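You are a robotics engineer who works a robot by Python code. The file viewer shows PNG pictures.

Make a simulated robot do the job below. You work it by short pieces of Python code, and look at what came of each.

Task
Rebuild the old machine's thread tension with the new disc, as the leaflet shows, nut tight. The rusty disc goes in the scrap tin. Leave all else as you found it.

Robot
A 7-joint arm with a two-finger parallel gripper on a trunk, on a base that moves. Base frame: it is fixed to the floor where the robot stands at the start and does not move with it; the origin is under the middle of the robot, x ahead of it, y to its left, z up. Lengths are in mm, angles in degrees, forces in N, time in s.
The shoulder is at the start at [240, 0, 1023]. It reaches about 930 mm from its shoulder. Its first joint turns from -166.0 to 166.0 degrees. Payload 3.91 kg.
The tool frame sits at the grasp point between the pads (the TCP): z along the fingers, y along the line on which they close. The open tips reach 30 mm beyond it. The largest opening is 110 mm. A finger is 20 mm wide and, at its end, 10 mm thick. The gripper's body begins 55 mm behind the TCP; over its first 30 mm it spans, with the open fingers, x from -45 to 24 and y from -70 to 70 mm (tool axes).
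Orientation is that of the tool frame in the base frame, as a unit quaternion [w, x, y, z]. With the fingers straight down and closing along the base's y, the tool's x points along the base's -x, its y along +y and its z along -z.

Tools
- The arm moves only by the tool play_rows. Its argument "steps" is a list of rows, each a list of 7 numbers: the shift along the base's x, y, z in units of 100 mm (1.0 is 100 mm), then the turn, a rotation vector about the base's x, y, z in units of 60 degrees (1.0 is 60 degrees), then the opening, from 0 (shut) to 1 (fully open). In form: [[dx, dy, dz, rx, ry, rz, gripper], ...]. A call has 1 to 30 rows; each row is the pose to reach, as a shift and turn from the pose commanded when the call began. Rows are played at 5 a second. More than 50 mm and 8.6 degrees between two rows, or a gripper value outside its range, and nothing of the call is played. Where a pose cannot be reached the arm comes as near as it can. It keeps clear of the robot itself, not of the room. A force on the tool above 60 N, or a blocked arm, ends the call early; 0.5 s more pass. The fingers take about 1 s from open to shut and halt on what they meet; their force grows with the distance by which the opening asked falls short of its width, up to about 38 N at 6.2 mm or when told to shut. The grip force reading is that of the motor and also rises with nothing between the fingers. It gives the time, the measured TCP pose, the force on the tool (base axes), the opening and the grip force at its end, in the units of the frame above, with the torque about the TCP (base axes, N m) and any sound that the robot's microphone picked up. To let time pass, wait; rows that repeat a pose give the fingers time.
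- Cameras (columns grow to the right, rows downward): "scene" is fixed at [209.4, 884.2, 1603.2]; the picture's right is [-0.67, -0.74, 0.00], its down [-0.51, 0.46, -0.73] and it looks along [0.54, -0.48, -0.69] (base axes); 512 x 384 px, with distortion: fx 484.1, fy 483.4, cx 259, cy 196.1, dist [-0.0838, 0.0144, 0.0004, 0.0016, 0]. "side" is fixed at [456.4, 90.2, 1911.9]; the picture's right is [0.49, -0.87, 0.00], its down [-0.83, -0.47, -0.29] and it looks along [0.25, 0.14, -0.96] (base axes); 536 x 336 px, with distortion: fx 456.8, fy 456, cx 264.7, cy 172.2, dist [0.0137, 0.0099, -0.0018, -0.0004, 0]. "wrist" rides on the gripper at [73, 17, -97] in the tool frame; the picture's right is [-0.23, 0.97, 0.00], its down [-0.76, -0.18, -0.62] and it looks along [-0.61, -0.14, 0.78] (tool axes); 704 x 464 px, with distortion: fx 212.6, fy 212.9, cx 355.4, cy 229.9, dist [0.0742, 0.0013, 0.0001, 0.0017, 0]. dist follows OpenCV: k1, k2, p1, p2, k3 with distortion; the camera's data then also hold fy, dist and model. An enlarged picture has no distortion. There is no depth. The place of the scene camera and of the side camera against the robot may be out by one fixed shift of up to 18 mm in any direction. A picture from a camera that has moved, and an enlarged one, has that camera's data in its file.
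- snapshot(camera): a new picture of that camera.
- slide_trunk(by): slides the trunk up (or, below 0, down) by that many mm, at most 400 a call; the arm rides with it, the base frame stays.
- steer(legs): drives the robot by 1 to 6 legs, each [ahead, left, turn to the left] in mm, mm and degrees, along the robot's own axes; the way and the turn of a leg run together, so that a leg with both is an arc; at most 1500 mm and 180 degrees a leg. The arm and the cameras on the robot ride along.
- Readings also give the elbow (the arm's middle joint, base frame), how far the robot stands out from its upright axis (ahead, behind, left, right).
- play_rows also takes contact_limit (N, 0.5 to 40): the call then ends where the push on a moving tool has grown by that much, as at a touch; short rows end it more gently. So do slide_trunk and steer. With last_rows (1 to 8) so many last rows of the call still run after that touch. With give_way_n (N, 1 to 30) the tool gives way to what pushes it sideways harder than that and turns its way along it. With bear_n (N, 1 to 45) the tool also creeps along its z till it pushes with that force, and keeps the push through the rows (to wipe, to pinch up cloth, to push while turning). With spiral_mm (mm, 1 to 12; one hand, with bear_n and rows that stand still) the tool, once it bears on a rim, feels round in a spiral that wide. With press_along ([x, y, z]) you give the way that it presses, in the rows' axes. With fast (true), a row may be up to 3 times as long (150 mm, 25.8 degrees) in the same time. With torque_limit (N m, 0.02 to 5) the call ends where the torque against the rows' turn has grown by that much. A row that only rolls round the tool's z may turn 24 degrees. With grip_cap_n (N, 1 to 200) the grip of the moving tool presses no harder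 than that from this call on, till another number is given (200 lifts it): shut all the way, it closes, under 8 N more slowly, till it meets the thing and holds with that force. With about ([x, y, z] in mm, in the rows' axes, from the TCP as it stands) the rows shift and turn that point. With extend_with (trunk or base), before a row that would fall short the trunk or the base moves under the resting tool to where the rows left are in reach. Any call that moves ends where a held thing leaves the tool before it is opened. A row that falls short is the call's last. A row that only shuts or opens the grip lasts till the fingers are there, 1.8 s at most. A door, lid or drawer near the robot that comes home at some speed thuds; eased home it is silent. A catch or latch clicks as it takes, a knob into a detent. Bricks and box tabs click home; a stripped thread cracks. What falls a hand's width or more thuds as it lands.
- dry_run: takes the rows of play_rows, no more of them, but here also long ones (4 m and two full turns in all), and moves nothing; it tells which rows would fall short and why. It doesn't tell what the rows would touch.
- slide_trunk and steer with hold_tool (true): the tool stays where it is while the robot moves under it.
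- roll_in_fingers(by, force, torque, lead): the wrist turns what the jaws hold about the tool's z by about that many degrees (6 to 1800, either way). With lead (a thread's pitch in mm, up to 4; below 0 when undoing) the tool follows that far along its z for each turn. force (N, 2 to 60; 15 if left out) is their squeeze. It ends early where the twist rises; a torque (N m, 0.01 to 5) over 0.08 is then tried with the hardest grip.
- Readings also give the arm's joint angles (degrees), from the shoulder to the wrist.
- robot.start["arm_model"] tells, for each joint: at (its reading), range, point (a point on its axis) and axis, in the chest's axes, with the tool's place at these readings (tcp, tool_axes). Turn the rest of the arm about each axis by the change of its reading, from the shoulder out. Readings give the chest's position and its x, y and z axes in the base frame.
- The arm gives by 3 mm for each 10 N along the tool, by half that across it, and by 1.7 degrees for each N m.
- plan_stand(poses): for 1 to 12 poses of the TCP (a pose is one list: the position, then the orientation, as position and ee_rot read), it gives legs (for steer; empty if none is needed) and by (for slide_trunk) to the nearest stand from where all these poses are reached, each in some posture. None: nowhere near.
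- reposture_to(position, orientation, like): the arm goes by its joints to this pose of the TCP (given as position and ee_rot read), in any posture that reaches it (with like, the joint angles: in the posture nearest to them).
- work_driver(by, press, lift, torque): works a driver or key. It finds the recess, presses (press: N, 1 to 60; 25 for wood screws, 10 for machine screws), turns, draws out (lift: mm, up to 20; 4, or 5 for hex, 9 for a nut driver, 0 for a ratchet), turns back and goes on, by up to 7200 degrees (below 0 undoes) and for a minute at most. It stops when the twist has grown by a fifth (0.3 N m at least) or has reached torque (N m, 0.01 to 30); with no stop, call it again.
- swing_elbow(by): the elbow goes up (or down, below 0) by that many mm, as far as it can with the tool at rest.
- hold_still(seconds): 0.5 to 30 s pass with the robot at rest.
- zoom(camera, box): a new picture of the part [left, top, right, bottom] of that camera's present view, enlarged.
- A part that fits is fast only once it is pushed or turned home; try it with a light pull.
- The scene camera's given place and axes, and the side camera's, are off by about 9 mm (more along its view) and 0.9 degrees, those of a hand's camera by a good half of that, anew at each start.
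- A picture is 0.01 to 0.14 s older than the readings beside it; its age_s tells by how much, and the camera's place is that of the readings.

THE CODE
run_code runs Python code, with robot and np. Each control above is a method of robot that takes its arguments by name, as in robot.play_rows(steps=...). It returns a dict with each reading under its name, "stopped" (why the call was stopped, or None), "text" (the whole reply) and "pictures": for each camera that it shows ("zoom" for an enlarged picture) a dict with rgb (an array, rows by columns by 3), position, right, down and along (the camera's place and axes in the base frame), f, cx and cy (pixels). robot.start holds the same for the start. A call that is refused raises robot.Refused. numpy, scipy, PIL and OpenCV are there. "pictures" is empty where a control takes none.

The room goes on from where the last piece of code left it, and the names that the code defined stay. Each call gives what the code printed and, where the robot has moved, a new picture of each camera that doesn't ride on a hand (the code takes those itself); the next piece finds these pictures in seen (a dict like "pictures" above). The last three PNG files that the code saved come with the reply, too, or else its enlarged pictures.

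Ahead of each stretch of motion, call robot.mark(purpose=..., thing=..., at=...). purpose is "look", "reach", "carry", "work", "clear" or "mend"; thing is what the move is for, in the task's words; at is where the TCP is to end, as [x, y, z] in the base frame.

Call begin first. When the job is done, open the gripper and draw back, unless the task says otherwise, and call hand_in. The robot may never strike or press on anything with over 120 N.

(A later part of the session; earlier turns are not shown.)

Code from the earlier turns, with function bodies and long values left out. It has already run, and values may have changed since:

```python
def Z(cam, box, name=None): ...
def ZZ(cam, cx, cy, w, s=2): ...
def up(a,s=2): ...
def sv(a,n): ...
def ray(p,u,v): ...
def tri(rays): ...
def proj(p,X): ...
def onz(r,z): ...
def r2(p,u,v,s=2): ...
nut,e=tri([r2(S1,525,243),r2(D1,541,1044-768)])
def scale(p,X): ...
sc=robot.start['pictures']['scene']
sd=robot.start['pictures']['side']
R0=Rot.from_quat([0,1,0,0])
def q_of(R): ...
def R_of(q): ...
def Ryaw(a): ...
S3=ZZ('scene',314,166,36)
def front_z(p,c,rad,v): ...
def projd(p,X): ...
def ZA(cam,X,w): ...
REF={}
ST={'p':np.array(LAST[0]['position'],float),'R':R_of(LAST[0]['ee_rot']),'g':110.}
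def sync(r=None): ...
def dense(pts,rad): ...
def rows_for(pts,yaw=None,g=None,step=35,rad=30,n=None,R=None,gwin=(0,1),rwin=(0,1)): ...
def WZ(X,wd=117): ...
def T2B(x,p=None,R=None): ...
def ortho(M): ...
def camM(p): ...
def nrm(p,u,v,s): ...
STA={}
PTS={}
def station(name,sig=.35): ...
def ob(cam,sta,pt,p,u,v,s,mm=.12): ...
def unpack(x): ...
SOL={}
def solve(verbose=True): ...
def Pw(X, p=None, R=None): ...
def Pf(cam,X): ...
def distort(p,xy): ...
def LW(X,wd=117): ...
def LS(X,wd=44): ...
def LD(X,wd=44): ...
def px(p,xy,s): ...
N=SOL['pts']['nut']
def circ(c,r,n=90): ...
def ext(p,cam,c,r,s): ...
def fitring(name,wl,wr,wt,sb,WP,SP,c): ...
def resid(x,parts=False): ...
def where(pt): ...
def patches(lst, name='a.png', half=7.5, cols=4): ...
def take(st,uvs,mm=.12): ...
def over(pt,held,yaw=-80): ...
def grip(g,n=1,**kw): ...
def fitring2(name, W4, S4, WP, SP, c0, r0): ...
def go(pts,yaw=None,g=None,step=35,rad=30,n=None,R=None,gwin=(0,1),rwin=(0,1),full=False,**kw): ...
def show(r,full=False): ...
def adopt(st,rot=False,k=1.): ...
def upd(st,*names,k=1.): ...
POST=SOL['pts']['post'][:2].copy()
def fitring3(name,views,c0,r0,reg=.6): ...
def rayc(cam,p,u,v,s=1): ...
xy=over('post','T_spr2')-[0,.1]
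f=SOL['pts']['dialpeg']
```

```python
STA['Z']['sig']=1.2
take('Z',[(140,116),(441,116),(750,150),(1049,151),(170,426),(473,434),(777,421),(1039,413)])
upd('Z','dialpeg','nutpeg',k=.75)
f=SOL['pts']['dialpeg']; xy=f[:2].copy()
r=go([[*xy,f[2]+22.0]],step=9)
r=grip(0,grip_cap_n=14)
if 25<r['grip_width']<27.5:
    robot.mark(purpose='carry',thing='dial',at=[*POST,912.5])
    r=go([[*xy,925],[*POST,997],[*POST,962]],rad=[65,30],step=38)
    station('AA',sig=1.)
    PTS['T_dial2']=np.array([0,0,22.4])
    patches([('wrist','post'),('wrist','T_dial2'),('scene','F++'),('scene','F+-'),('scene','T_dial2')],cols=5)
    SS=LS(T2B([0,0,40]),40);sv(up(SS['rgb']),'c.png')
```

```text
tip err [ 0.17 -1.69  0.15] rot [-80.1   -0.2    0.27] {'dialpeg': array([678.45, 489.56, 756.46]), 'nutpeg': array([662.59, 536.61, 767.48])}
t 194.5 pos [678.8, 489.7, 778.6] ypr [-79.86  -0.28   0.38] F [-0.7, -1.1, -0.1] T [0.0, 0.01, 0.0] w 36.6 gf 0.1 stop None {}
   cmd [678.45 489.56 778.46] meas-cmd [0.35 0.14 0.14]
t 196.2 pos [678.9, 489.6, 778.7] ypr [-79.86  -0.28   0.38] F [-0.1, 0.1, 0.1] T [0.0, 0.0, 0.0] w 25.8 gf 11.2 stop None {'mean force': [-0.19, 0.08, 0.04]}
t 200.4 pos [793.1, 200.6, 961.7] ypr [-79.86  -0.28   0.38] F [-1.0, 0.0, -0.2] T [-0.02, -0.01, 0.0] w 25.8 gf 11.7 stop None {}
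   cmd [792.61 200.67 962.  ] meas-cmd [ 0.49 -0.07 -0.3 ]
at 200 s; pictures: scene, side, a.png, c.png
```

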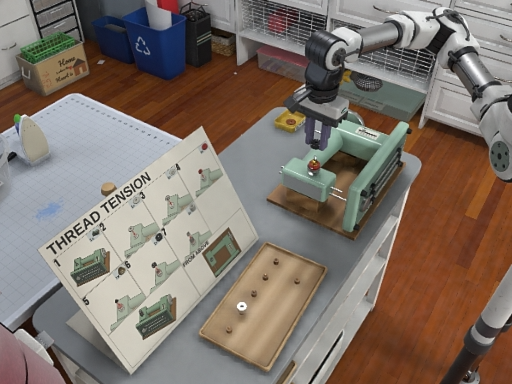

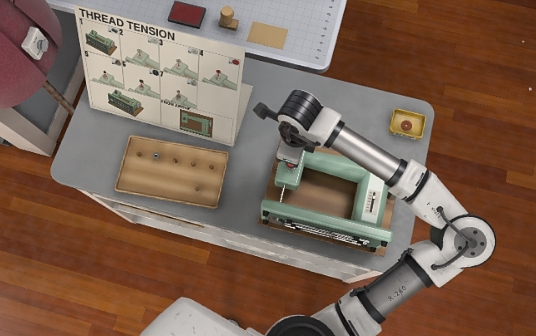

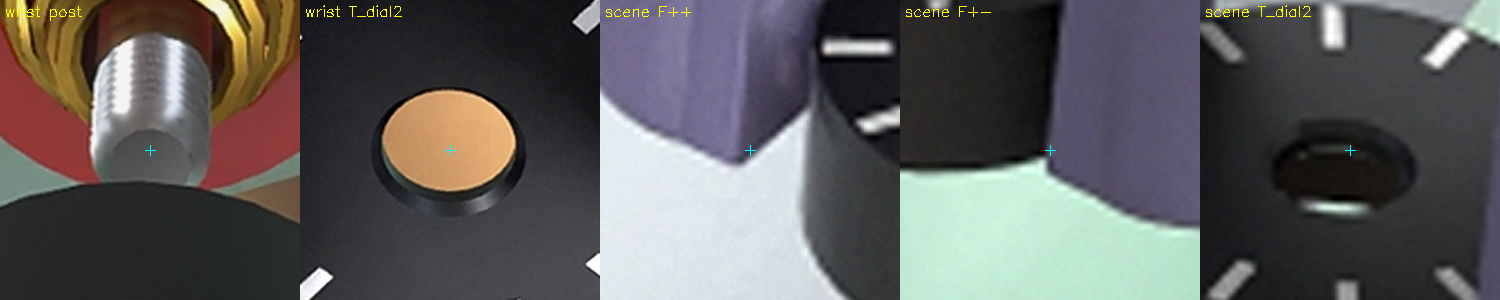

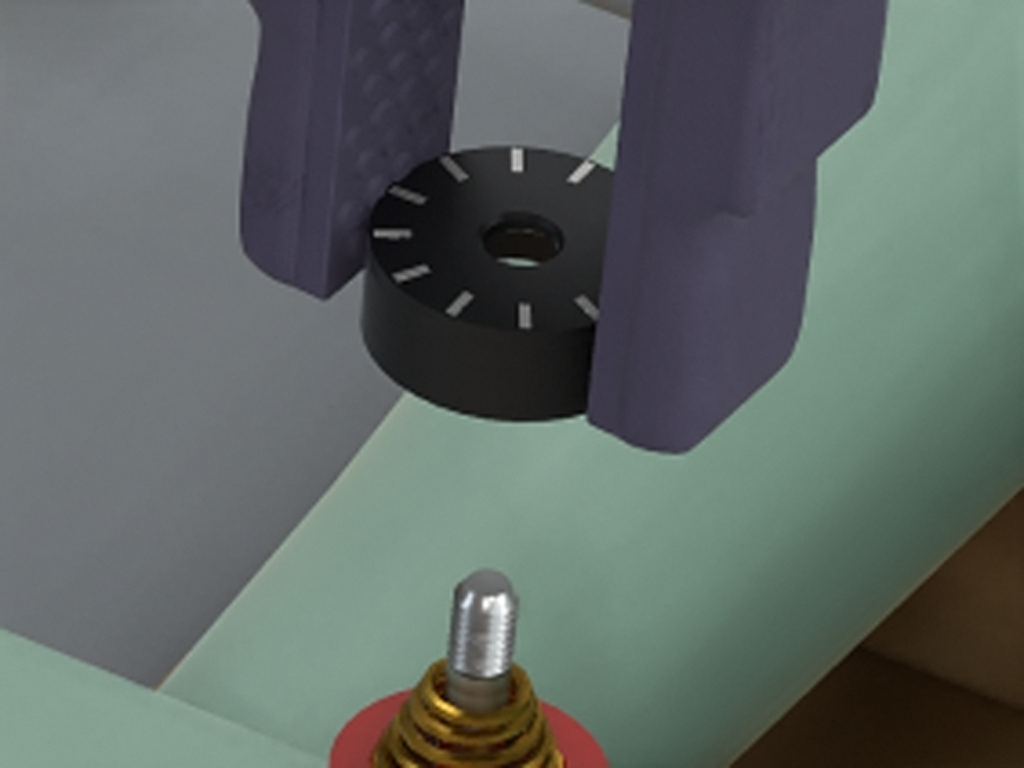

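```python
take('AA',[(150,165),(448.5,151),(737,167),(1045,170),(1344,166)])
upd('AA','T_dial2','post',k=.8)
xy=over('post','T_dial2')-[.2,.1]; zs=890.1+SOL['pts']['T_dial2'][2]
r=go([[*xy,946],[*xy,929]],step=14)
r=go([[*xy,zs-.8]],n=7,contact_limit=4)
patches([('wrist','post'),('wrist','T_dial2'),('scene','F++'),('scene','F+-')])
sv(up(LS(N-[0,0,15],40)['rgb']),'c.png')
```

```text
tip err [-0.    0.49 -0.82] rot [-79.93  -0.07   0.03] {'T_dial2': array([-0.01, -0.09, 22.29]), 'post': array([792.59, 200.73, 899.84])}
t 201.7 pos [792.9, 200.5, 928.9] ypr [-79.86  -0.28   0.38] F [-0.1, -0.4, -0.6] T [-0.01, 0.01, 0.01] w 25.8 gf 11.1 stop None {}
   cmd [792.48 200.65 929.  ] meas-cmd [ 0.42 -0.15 -0.1 ]
t 203.4 pos [794.4, 198.8, 912.6] ypr [-79.86  -0.28   0.38] F [-0.3, 1.0, 0.4] T [0.01, 0.03, 0.0] w 25.8 gf 11.7 stop None {}
   cmd [792.48 200.65 911.59] meas-cmd [ 1.92 -1.85  1.01]
at 203 s; pictures: scene, side, a.png, c.png
```

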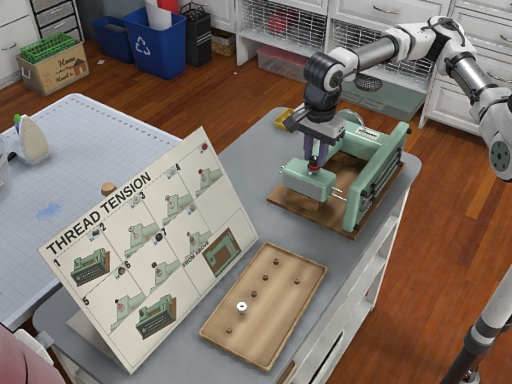

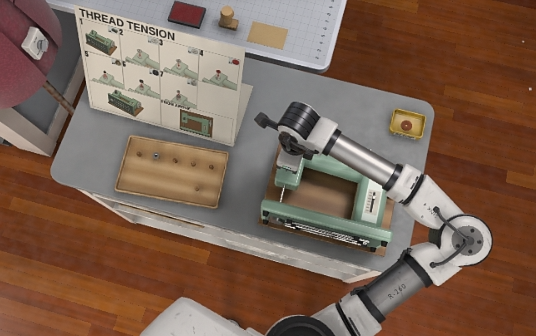

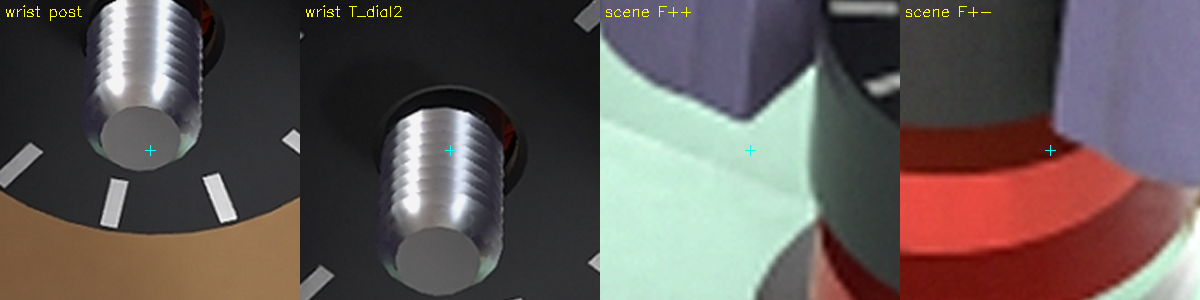

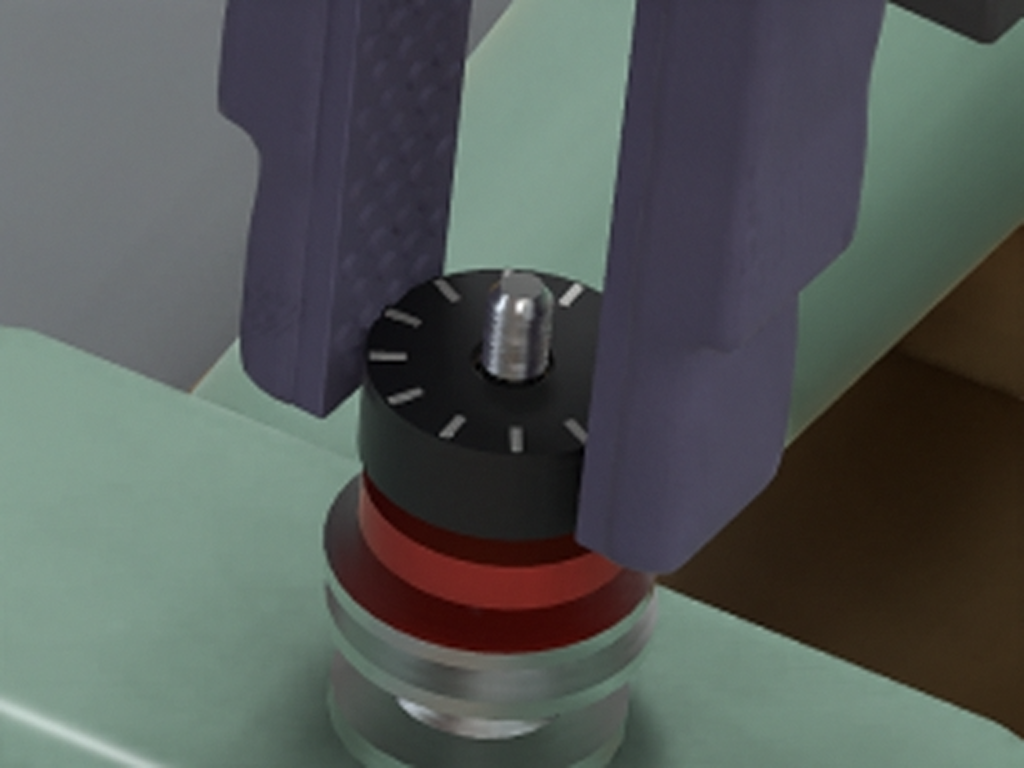

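```python
robot.mark(purpose='clear',thing='dial',at=[*xy,945])
grip(36)
f=SOL['pts']['nutpeg']
robot.mark(purpose='reach',thing='nut',at=[f[0],f[1],788])
r=go([[*xy,982],[f[0],f[1],935],[f[0],f[1],810]],g=29,rad=[35,70],step=40,gwin=(.3,.8))
station('AB',sig=1.)
patches([('wrist','nutpeg'),('wrist','p4'),('wrist','F++'),('wrist','F+-'),('scene','F++'),('scene','F+-'),('scene','F-+'),('scene','nutpeg')])
sv(up(LS(N-[0,0,15],40)['rgb']),'c.png')
```

```text
t 204.2 pos [794.4, 198.8, 912.5] ypr [-79.86  -0.28   0.38] F [0.4, 0.3, 0.4] T [-0.01, 0.0, 0.0] w 36.3 gf 0.0 stop None {'mean force': [0.17, 0.28, 0.25]}
t 208.6 pos [663.6, 536.1, 810.7] ypr [-80.02  -0.26   0.22] F [-0.2, 0.3, 0.0] T [0.02, 0.03, -0.01] w 29.0 gf 0.0 stop None {}
   cmd [662.59 536.64 810.  ] meas-cmd [ 1.01 -0.54  0.7 ]
at 209 s; pictures: scene, side, a.png, c.png
```

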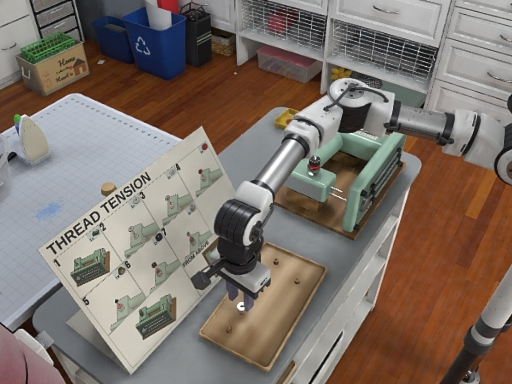

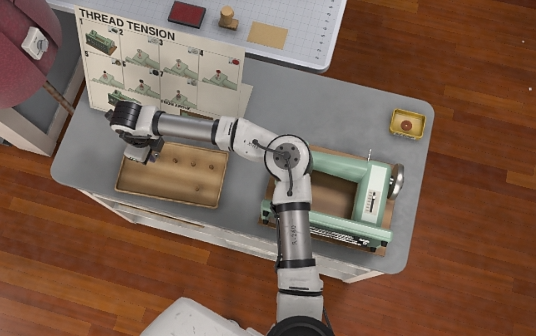

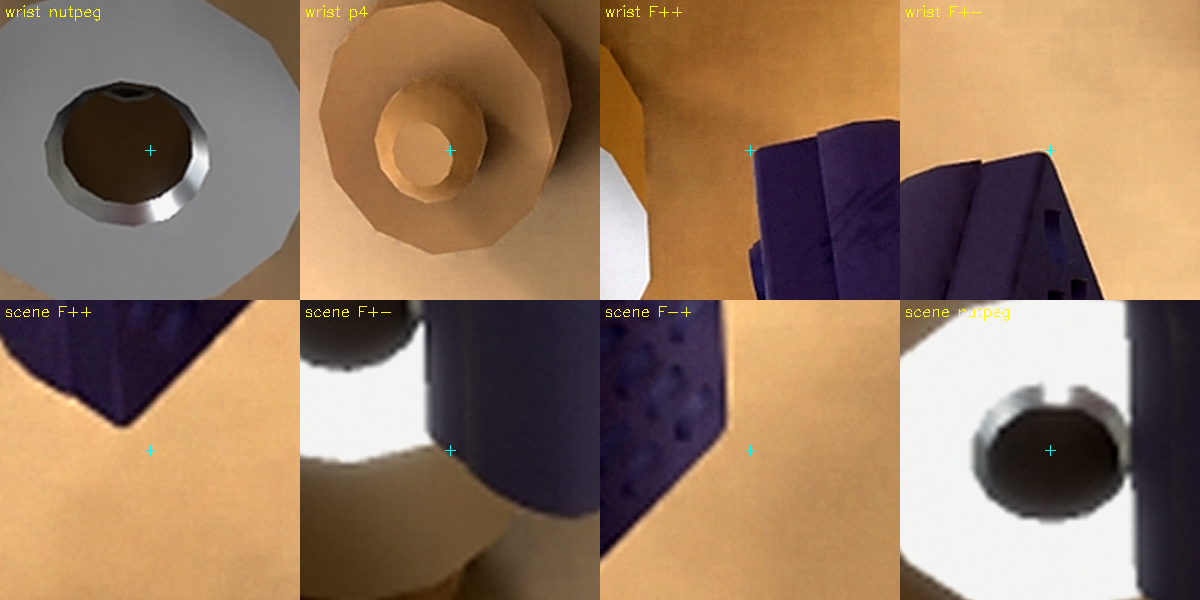

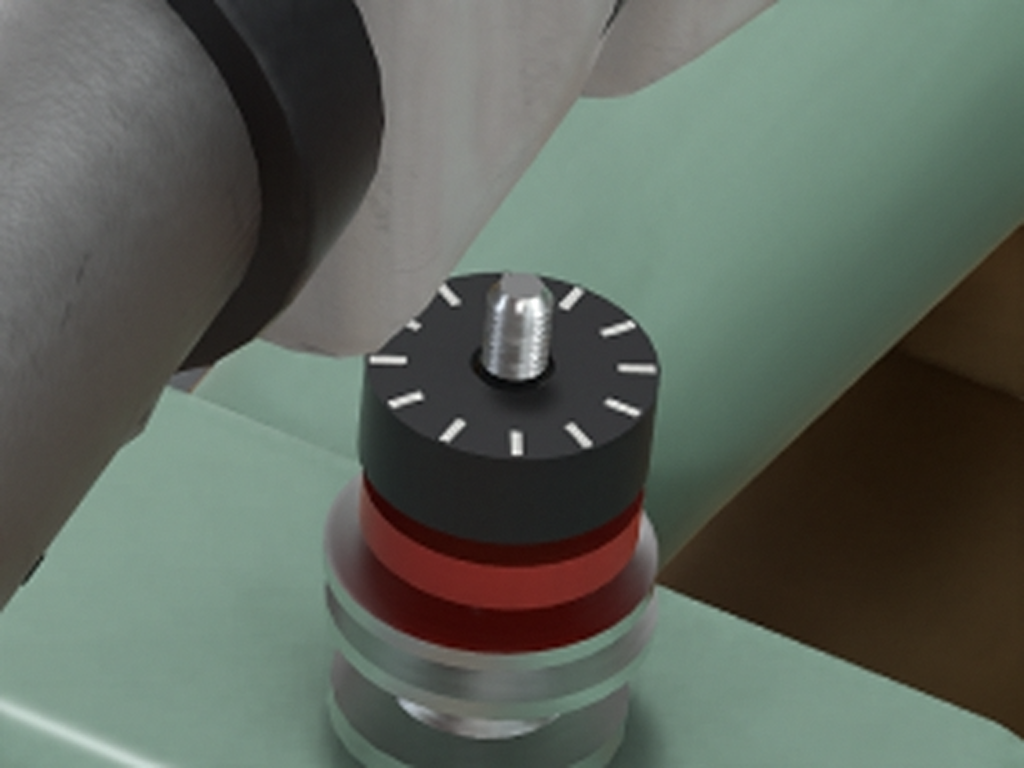

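```python
STA['AB']['g']=29.2
take('AB',[(127.5,153),(422,153),(751,149),(1047,151),(123,431),(426,437),(728,428),(1053,452)])
upd('AB','nutpeg',k=.75)
f=SOL['pts']['nutpeg']; xy=f[:2].copy()
r=go([[*xy,f[2]+20.0]],step=9)
r=grip(0,grip_cap_n=18)
if 16<r['grip_width']<19:
    robot.mark(purpose='carry',thing='nut',at=[*POST,927.5])
    r=go([[*xy,930],[*POST,995],[*POST,955]],rad=[70,32],step=38)
    station('AC',sig=1.)
    PTS['T_nut2']=np.array([0,0,20.3])
    patches([('wrist','post'),('wrist','T_nut2'),('scene','F++'),('scene','F+-'),('scene','T_nut2')],cols=5)
    SS=LS(T2B([0,0,40]),40);sv(up(SS['rgb']),'c.png')
```

```text
tip err [1.18 0.4  0.54] rot [-80.13  -0.13   0.07] {'nutpeg': array([662.52, 536.57, 767.37])}
t 209.6 pos [663.0, 536.3, 788.1] ypr [-80.02  -0.35   0.29] F [0.3, 0.4, 0.0] T [0.03, 0.02, -0.01] w 29.0 gf 0.1 stop None {}
   cmd [662.52 536.57 787.37] meas-cmd [ 0.48 -0.27  0.73]
t 211.3 pos [663.5, 535.9, 788.2] ypr [-80.18  -0.28   0.38] F [0.1, 0.3, 0.5] T [0.03, 0.0, -0.01] w 17.0 gf 18.5 stop None {'mean force': [0.02, 0.1, 0.1]}
t 215.8 pos [793.2, 199.7, 955.8] ypr [-80.02  -0.35   0.29] F [0.0, 0.8, 0.2] T [-0.02, -0.03, -0.02] w 17.0 gf 18.0 stop None {}
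   cmd [792.61 200.67 955.  ] meas-cmd [ 0.59 -0.97  0.8 ]
at 216 s; pictures: scene, side, a.png, c.png
```

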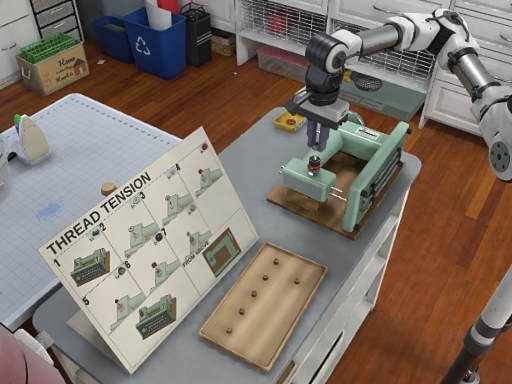

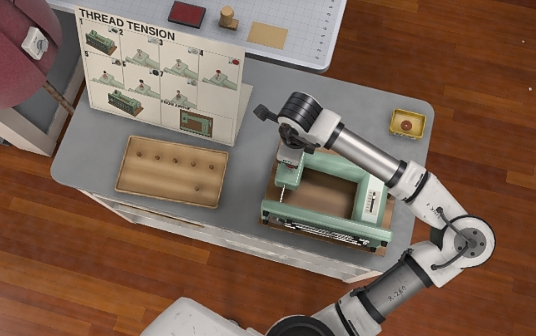

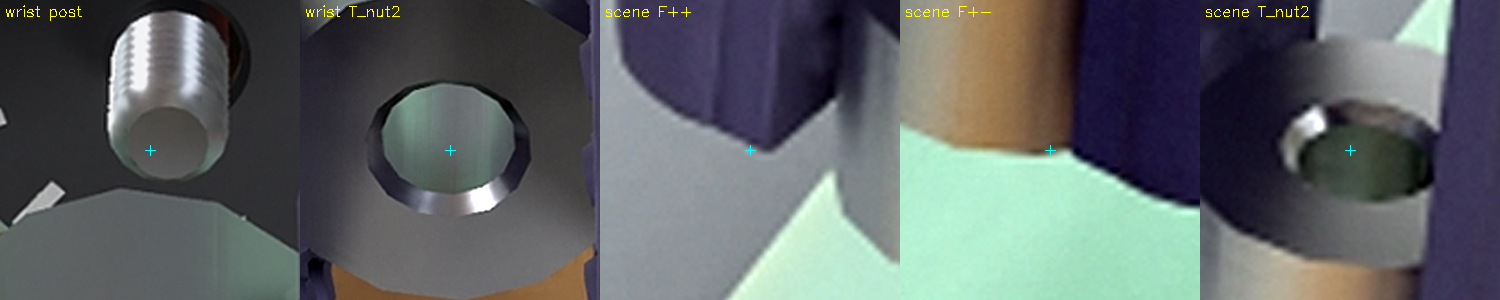

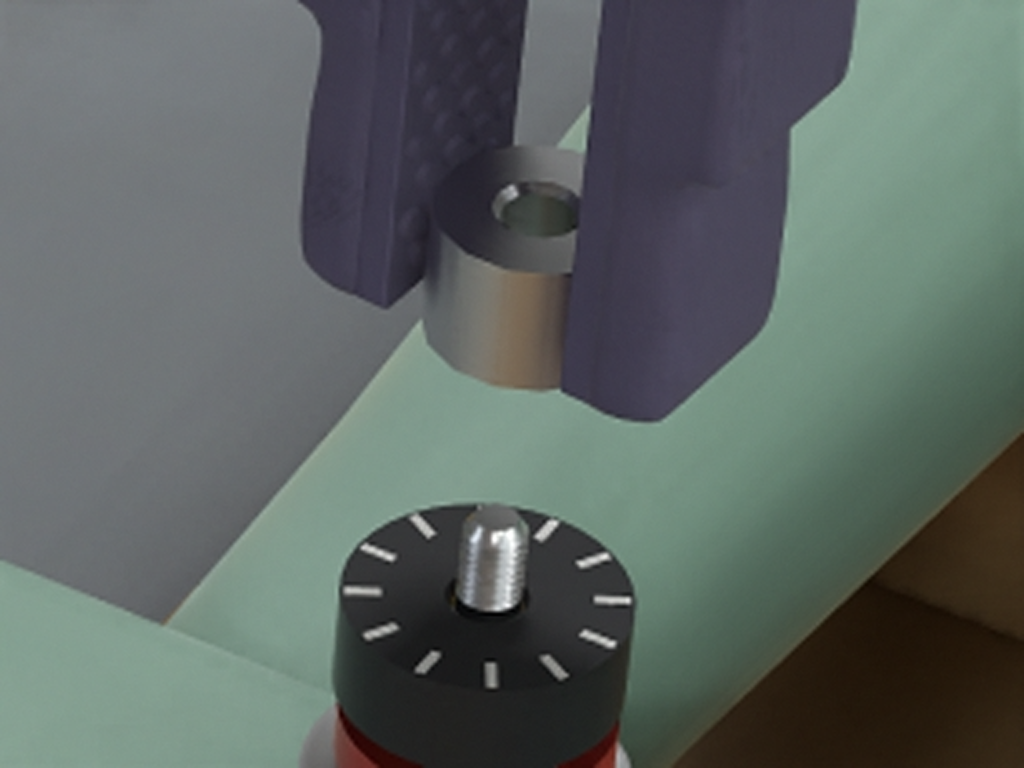

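```python
take('AC',[(168,143),(449,148),(768,154),(1070,154),(1360,150)])
upd('AC','T_nut2','post',k=.75)
xy=over('post','T_nut2')
r=go([[*xy,946],[*xy,937]],step=10)
r=go([[*xy,925.]],n=9,contact_limit=3)
station('AD',sig=1.)
patches([('wrist','T_nut2'),('scene','F++'),('scene','F+-'),('scene','T_nut2')])
sv(up(LS(N,48)['rgb']),'c.png');sv(up(LW(N,117)['rgb'],1.5),'b.png')
```

```text
tip err [-0.9  -0.33  0.08] rot [-79.96   0.02  -0.02] {'T_nut2': array([ 0.57,  0.12, 19.71]), 'post': array([792.61, 200.73, 899.82])}
t 216.7 pos [793.3, 198.1, 937.7] ypr [-80.02  -0.35   0.29] F [0.4, -0.2, -1.3] T [0.04, -0.03, 0.0] w 17.0 gf 17.6 stop None {}
   cmd [792.59 200.14 937.  ] meas-cmd [ 0.71 -2.04  0.7 ]
t 218.9 pos [793.4, 199.3, 927.5] ypr [-80.02  -0.35   0.29] F [0.1, -0.6, 0.8] T [0.02, 0.0, -0.05] w 17.0 gf 18.4 stop stopped in row 8: the force on the tool changed by as much as was asked; the commanded pose now lies on the row's line, as far along as the tool got {}
   cmd [792.59 200.14 927.5 ] meas-cmd [ 0.81 -0.84  0.  ]
at 219 s; pictures: scene, side, a.png, c.png, b.png
```

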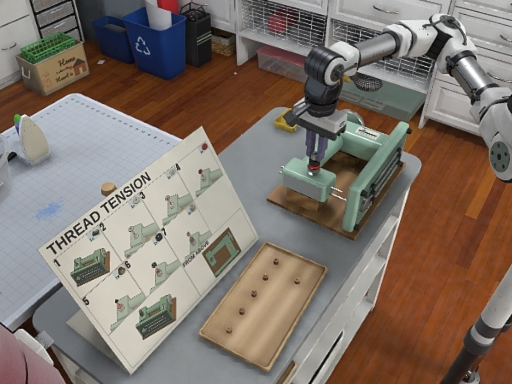

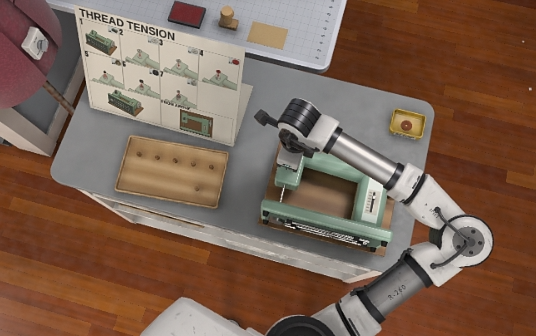

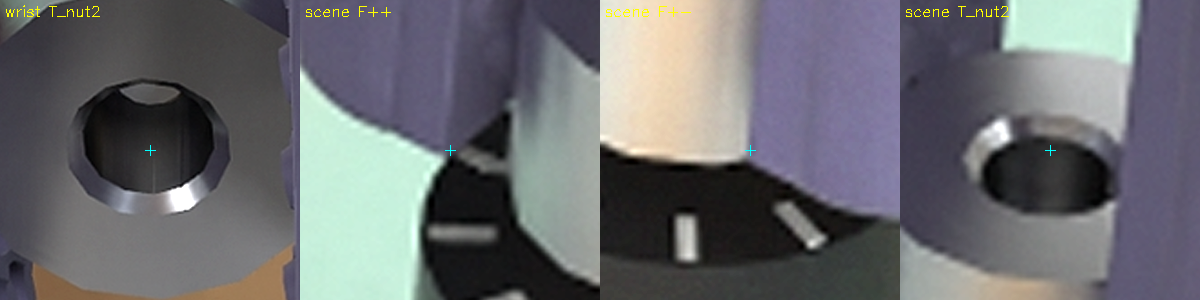

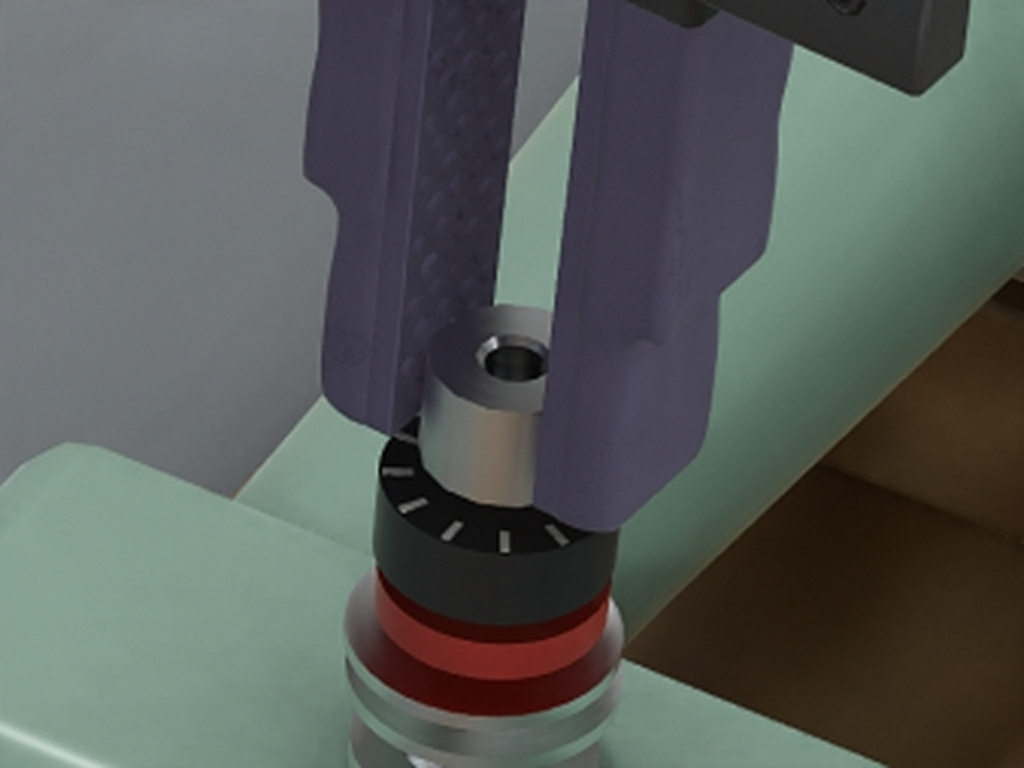

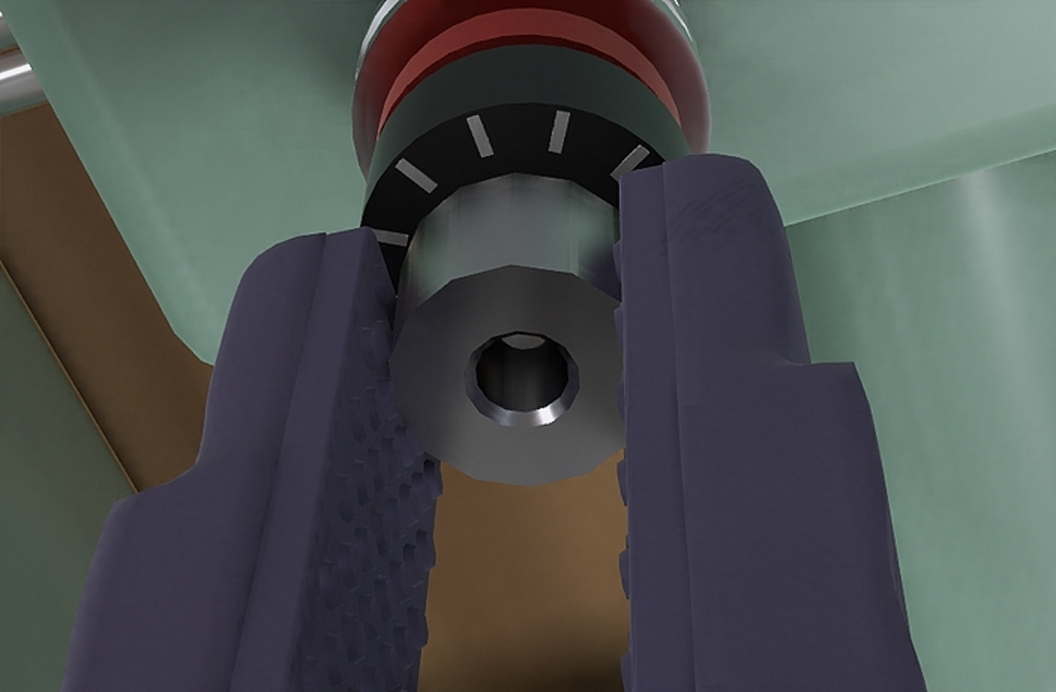

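```python
robot.mark(purpose='work',thing='nut',at=[*xy,923.5])
r=show(robot.roll_in_fingers(by=1700,force=15,torque=0.3,lead=1),True)
ST['p']=np.array([*xy,r['position'][2]]); e=(R_of(r['ee_rot'])*R0.inv()).as_euler('ZYX',degrees=True);print(e); ST['R']=Ryaw(e[0]); ST['g']=r['grip_width']
S_t=ZZ('scene',314,166,36)
sv(np.hstack([up(S3['rgb'])[:700,250:780],up(S_t['rgb'])[:700,250:780]]),'a.png')
sv(up(LS(N,48)['rgb']),'c.png');sv(up(LW(N,117)['rgb'],1.5),'b.png')
```

```text
clock: 284.1
position: [792.8, 200.1, 924.6]
ee_rot: [0.006, 0.783, 0.622, 0.002]
contact_force: [0.7, 0.5, 0.3]
mean force: [0.05, 0.16, 0.11]
wrist_torque: [-0.02, -0.01, 0.01]
grip_width: 27.9
grip_force: 0.1
joint angles: [32.5, 106.1, -82.5, 118.3, -72.8, 89.2, 9.6]
elbow: [739.6, -154.6, 1124.2]
trunk travel left (down, up): [-537.0, 145.0]
robot x, y, heading: [187.0, -2.7, 0.0]
stands out: [665.0, 340.0, 340.0, 340.0]
chest position: [326.7, -0.8, 1022.9]
chest axes: [[1.0, 0.0, 0.0], [0.0, 1.0, 0.0], [0.0, 0.0, 1.0]]
fingers rolled: 1463.0
strokes: 11
stopped: the twist at the wrist rose to the torque asked for
[-103.08   -0.25    0.68]
at 284 s; pictures: scene, side, a.png, c.png, b.png
```

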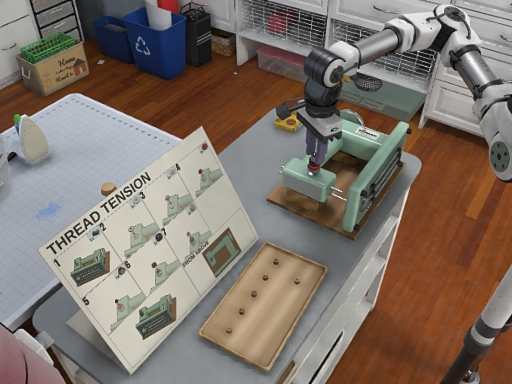

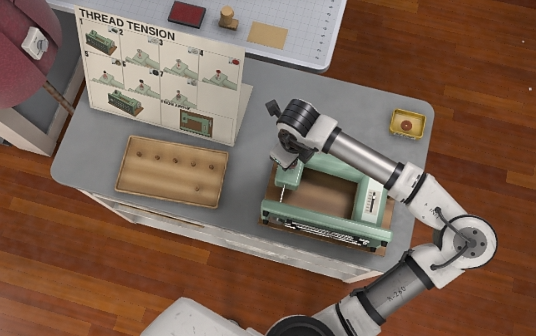

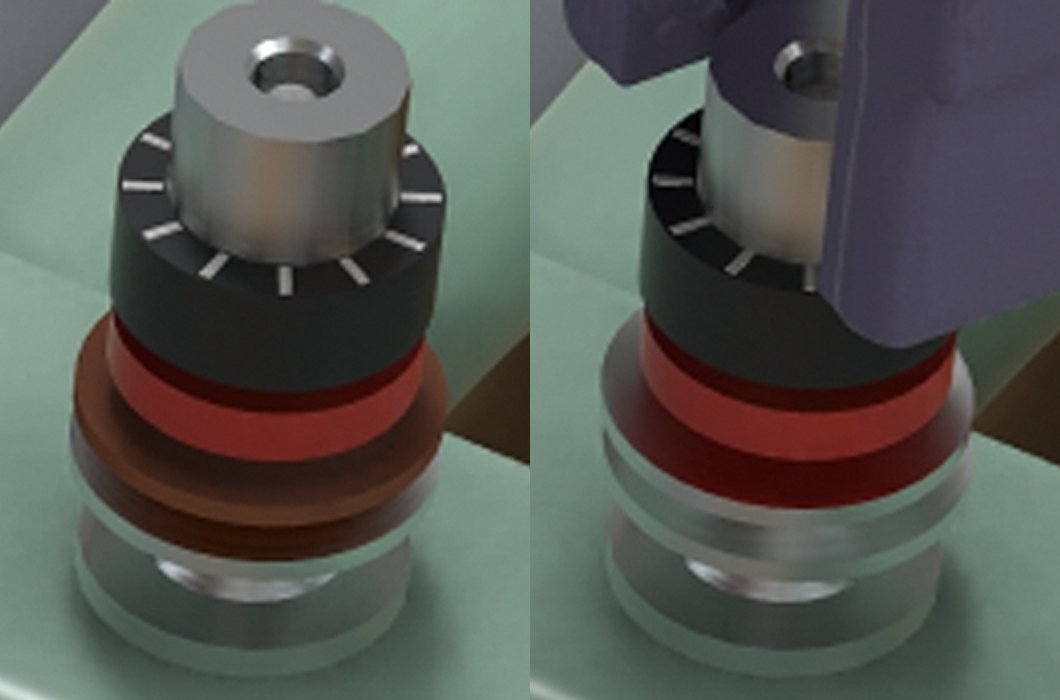

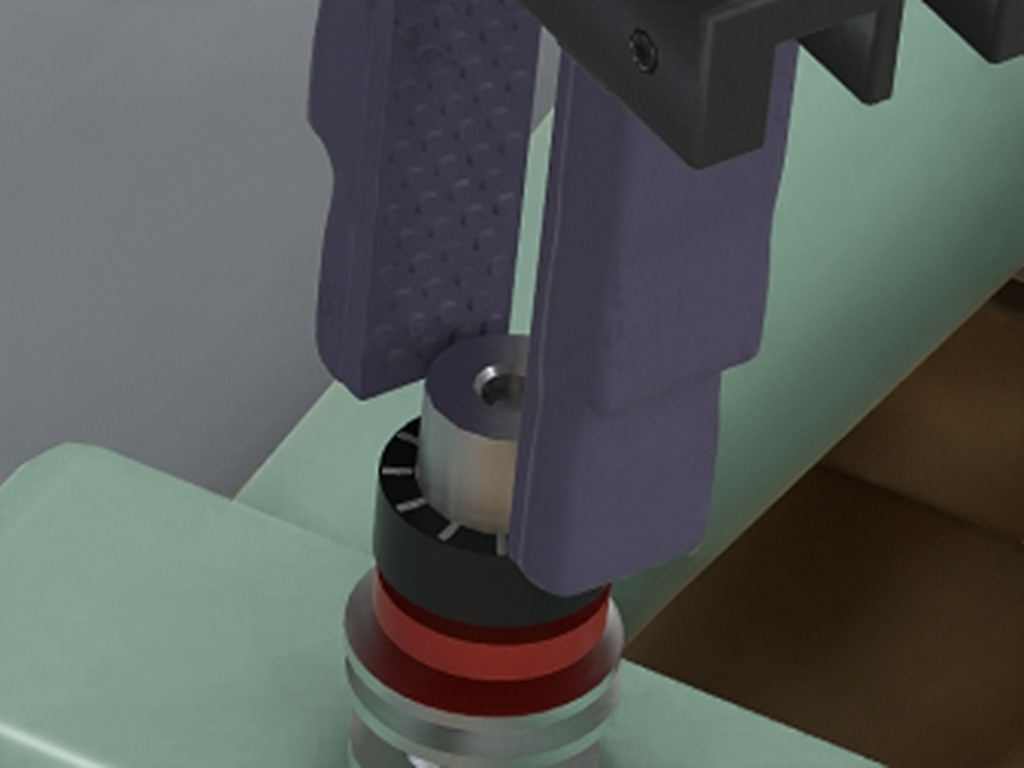

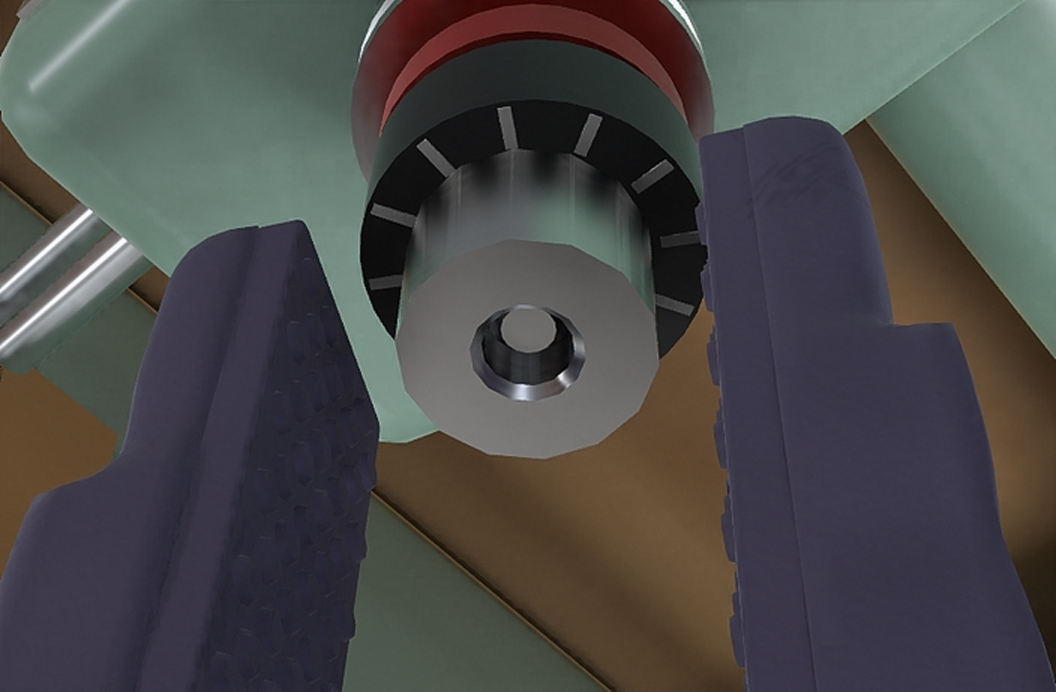

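```python
robot.mark(purpose='clear',thing='nut',at=[740,150,1080])
r=go([[*xy,1020],[740,150,1080]],g=110,rad=50,step=35,gwin=(.1,1),grip_cap_n=200)
S_t=ZZ('scene',314,166,44)
sv(np.hstack([up(REF['snut']['rgb'])[:,250:780],up(ZA('scene',nut-[0,0,25],44)['rgb'])[:,250:780]]),'a.png')
a=robot.snapshot(camera='scene')['pictures']['scene']['rgb'];b=robot.snapshot(camera='side')['pictures']['side']['rgb']
sv(np.vstack([np.hstack([sc['rgb'],a]),np.hstack([sd['rgb'][:,:512],b[:,:512]])]),'b.png')
sv(np.hstack([REF['stin']['rgb'],ZA('scene',[1066,-11,760],50)['rgb']]),'c.png')
```

```text
t 286.1 pos [741.5, 151.1, 1079.0] ypr [-102.99   -0.34    0.61] F [0.5, -0.3, 0.3] T [0.02, 0.0, -0.01] w 109.7 gf 0.0 stop None {}
   cmd [ 740.  150. 1080.] meas-cmd [ 1.5  1.1 -1. ]
at 286 s; pictures: scene, side, a.png, b.png, c.png
```

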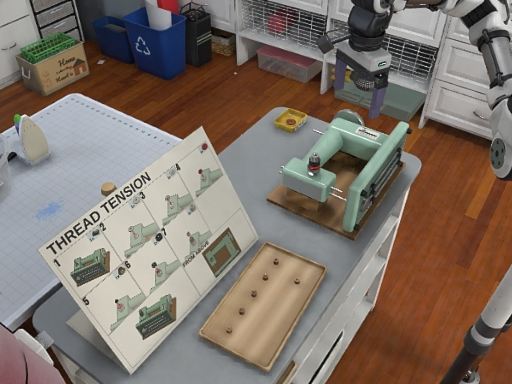

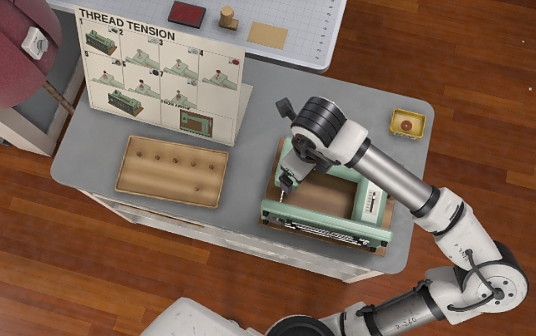

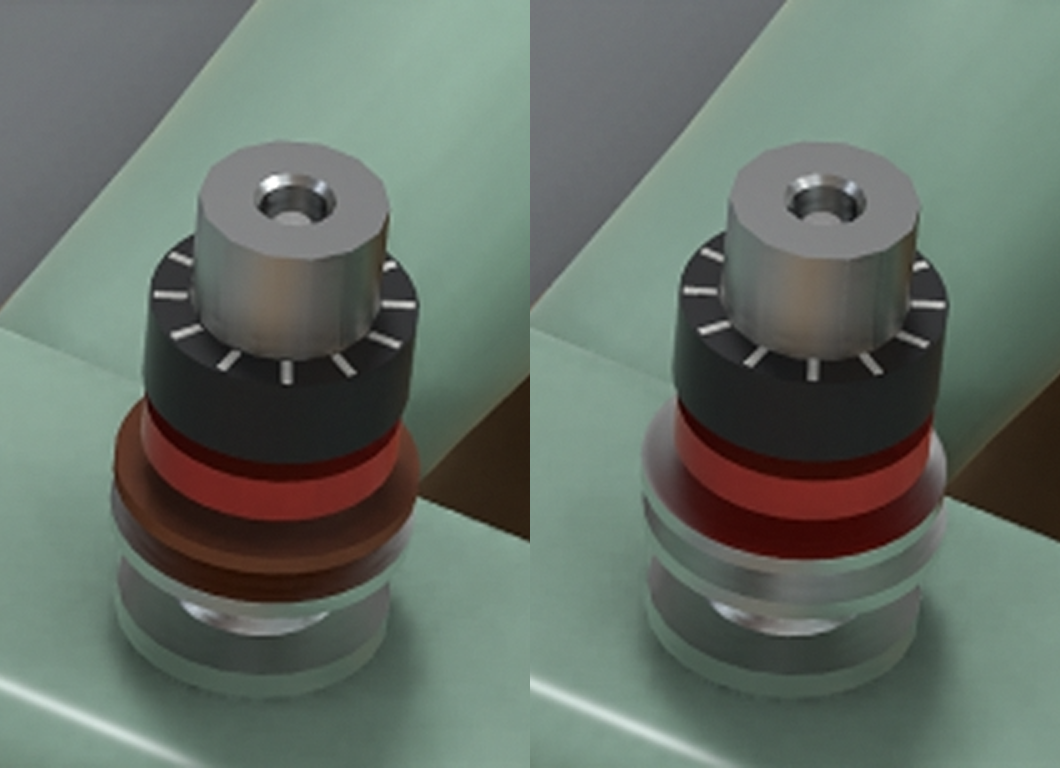

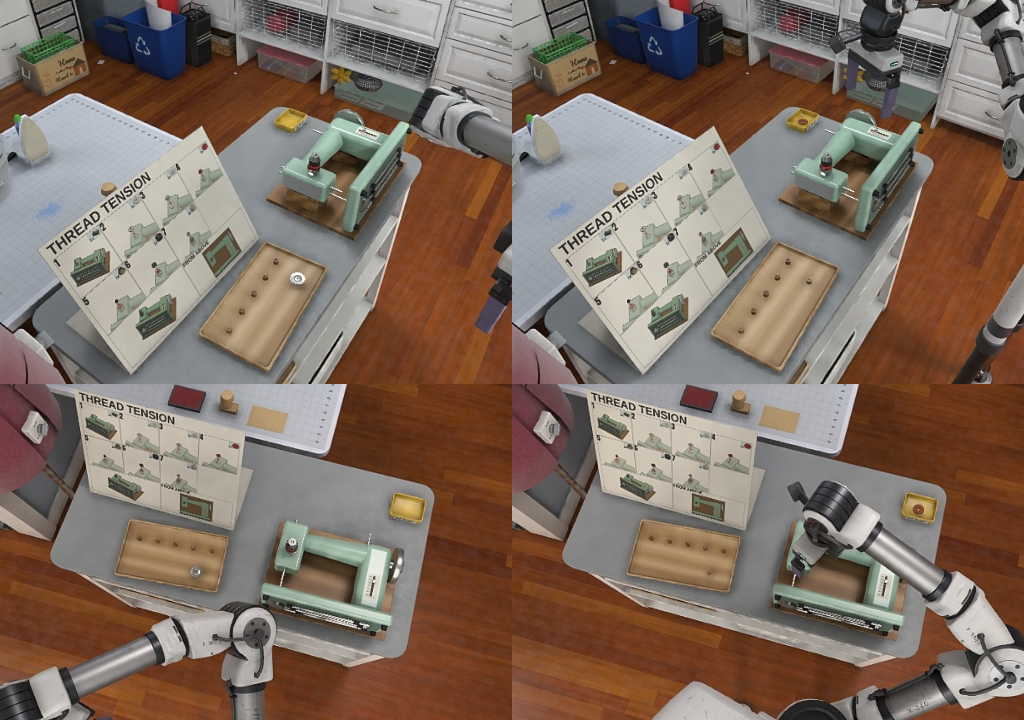

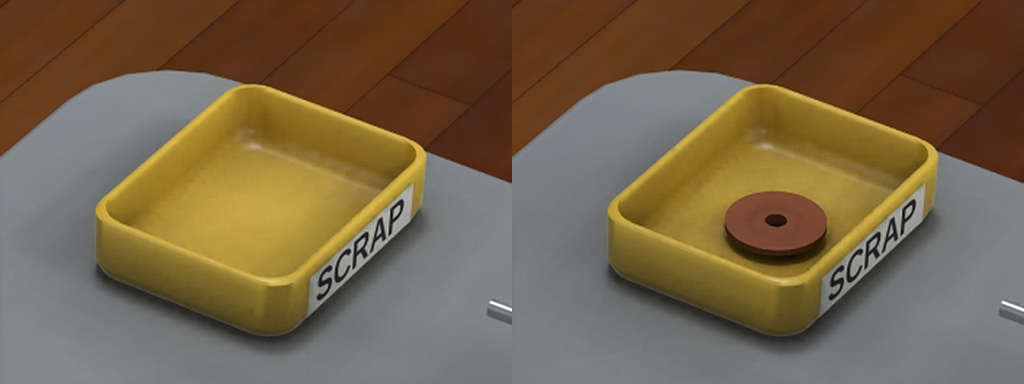

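Request:
hand_in()

```text
Handed in.
```

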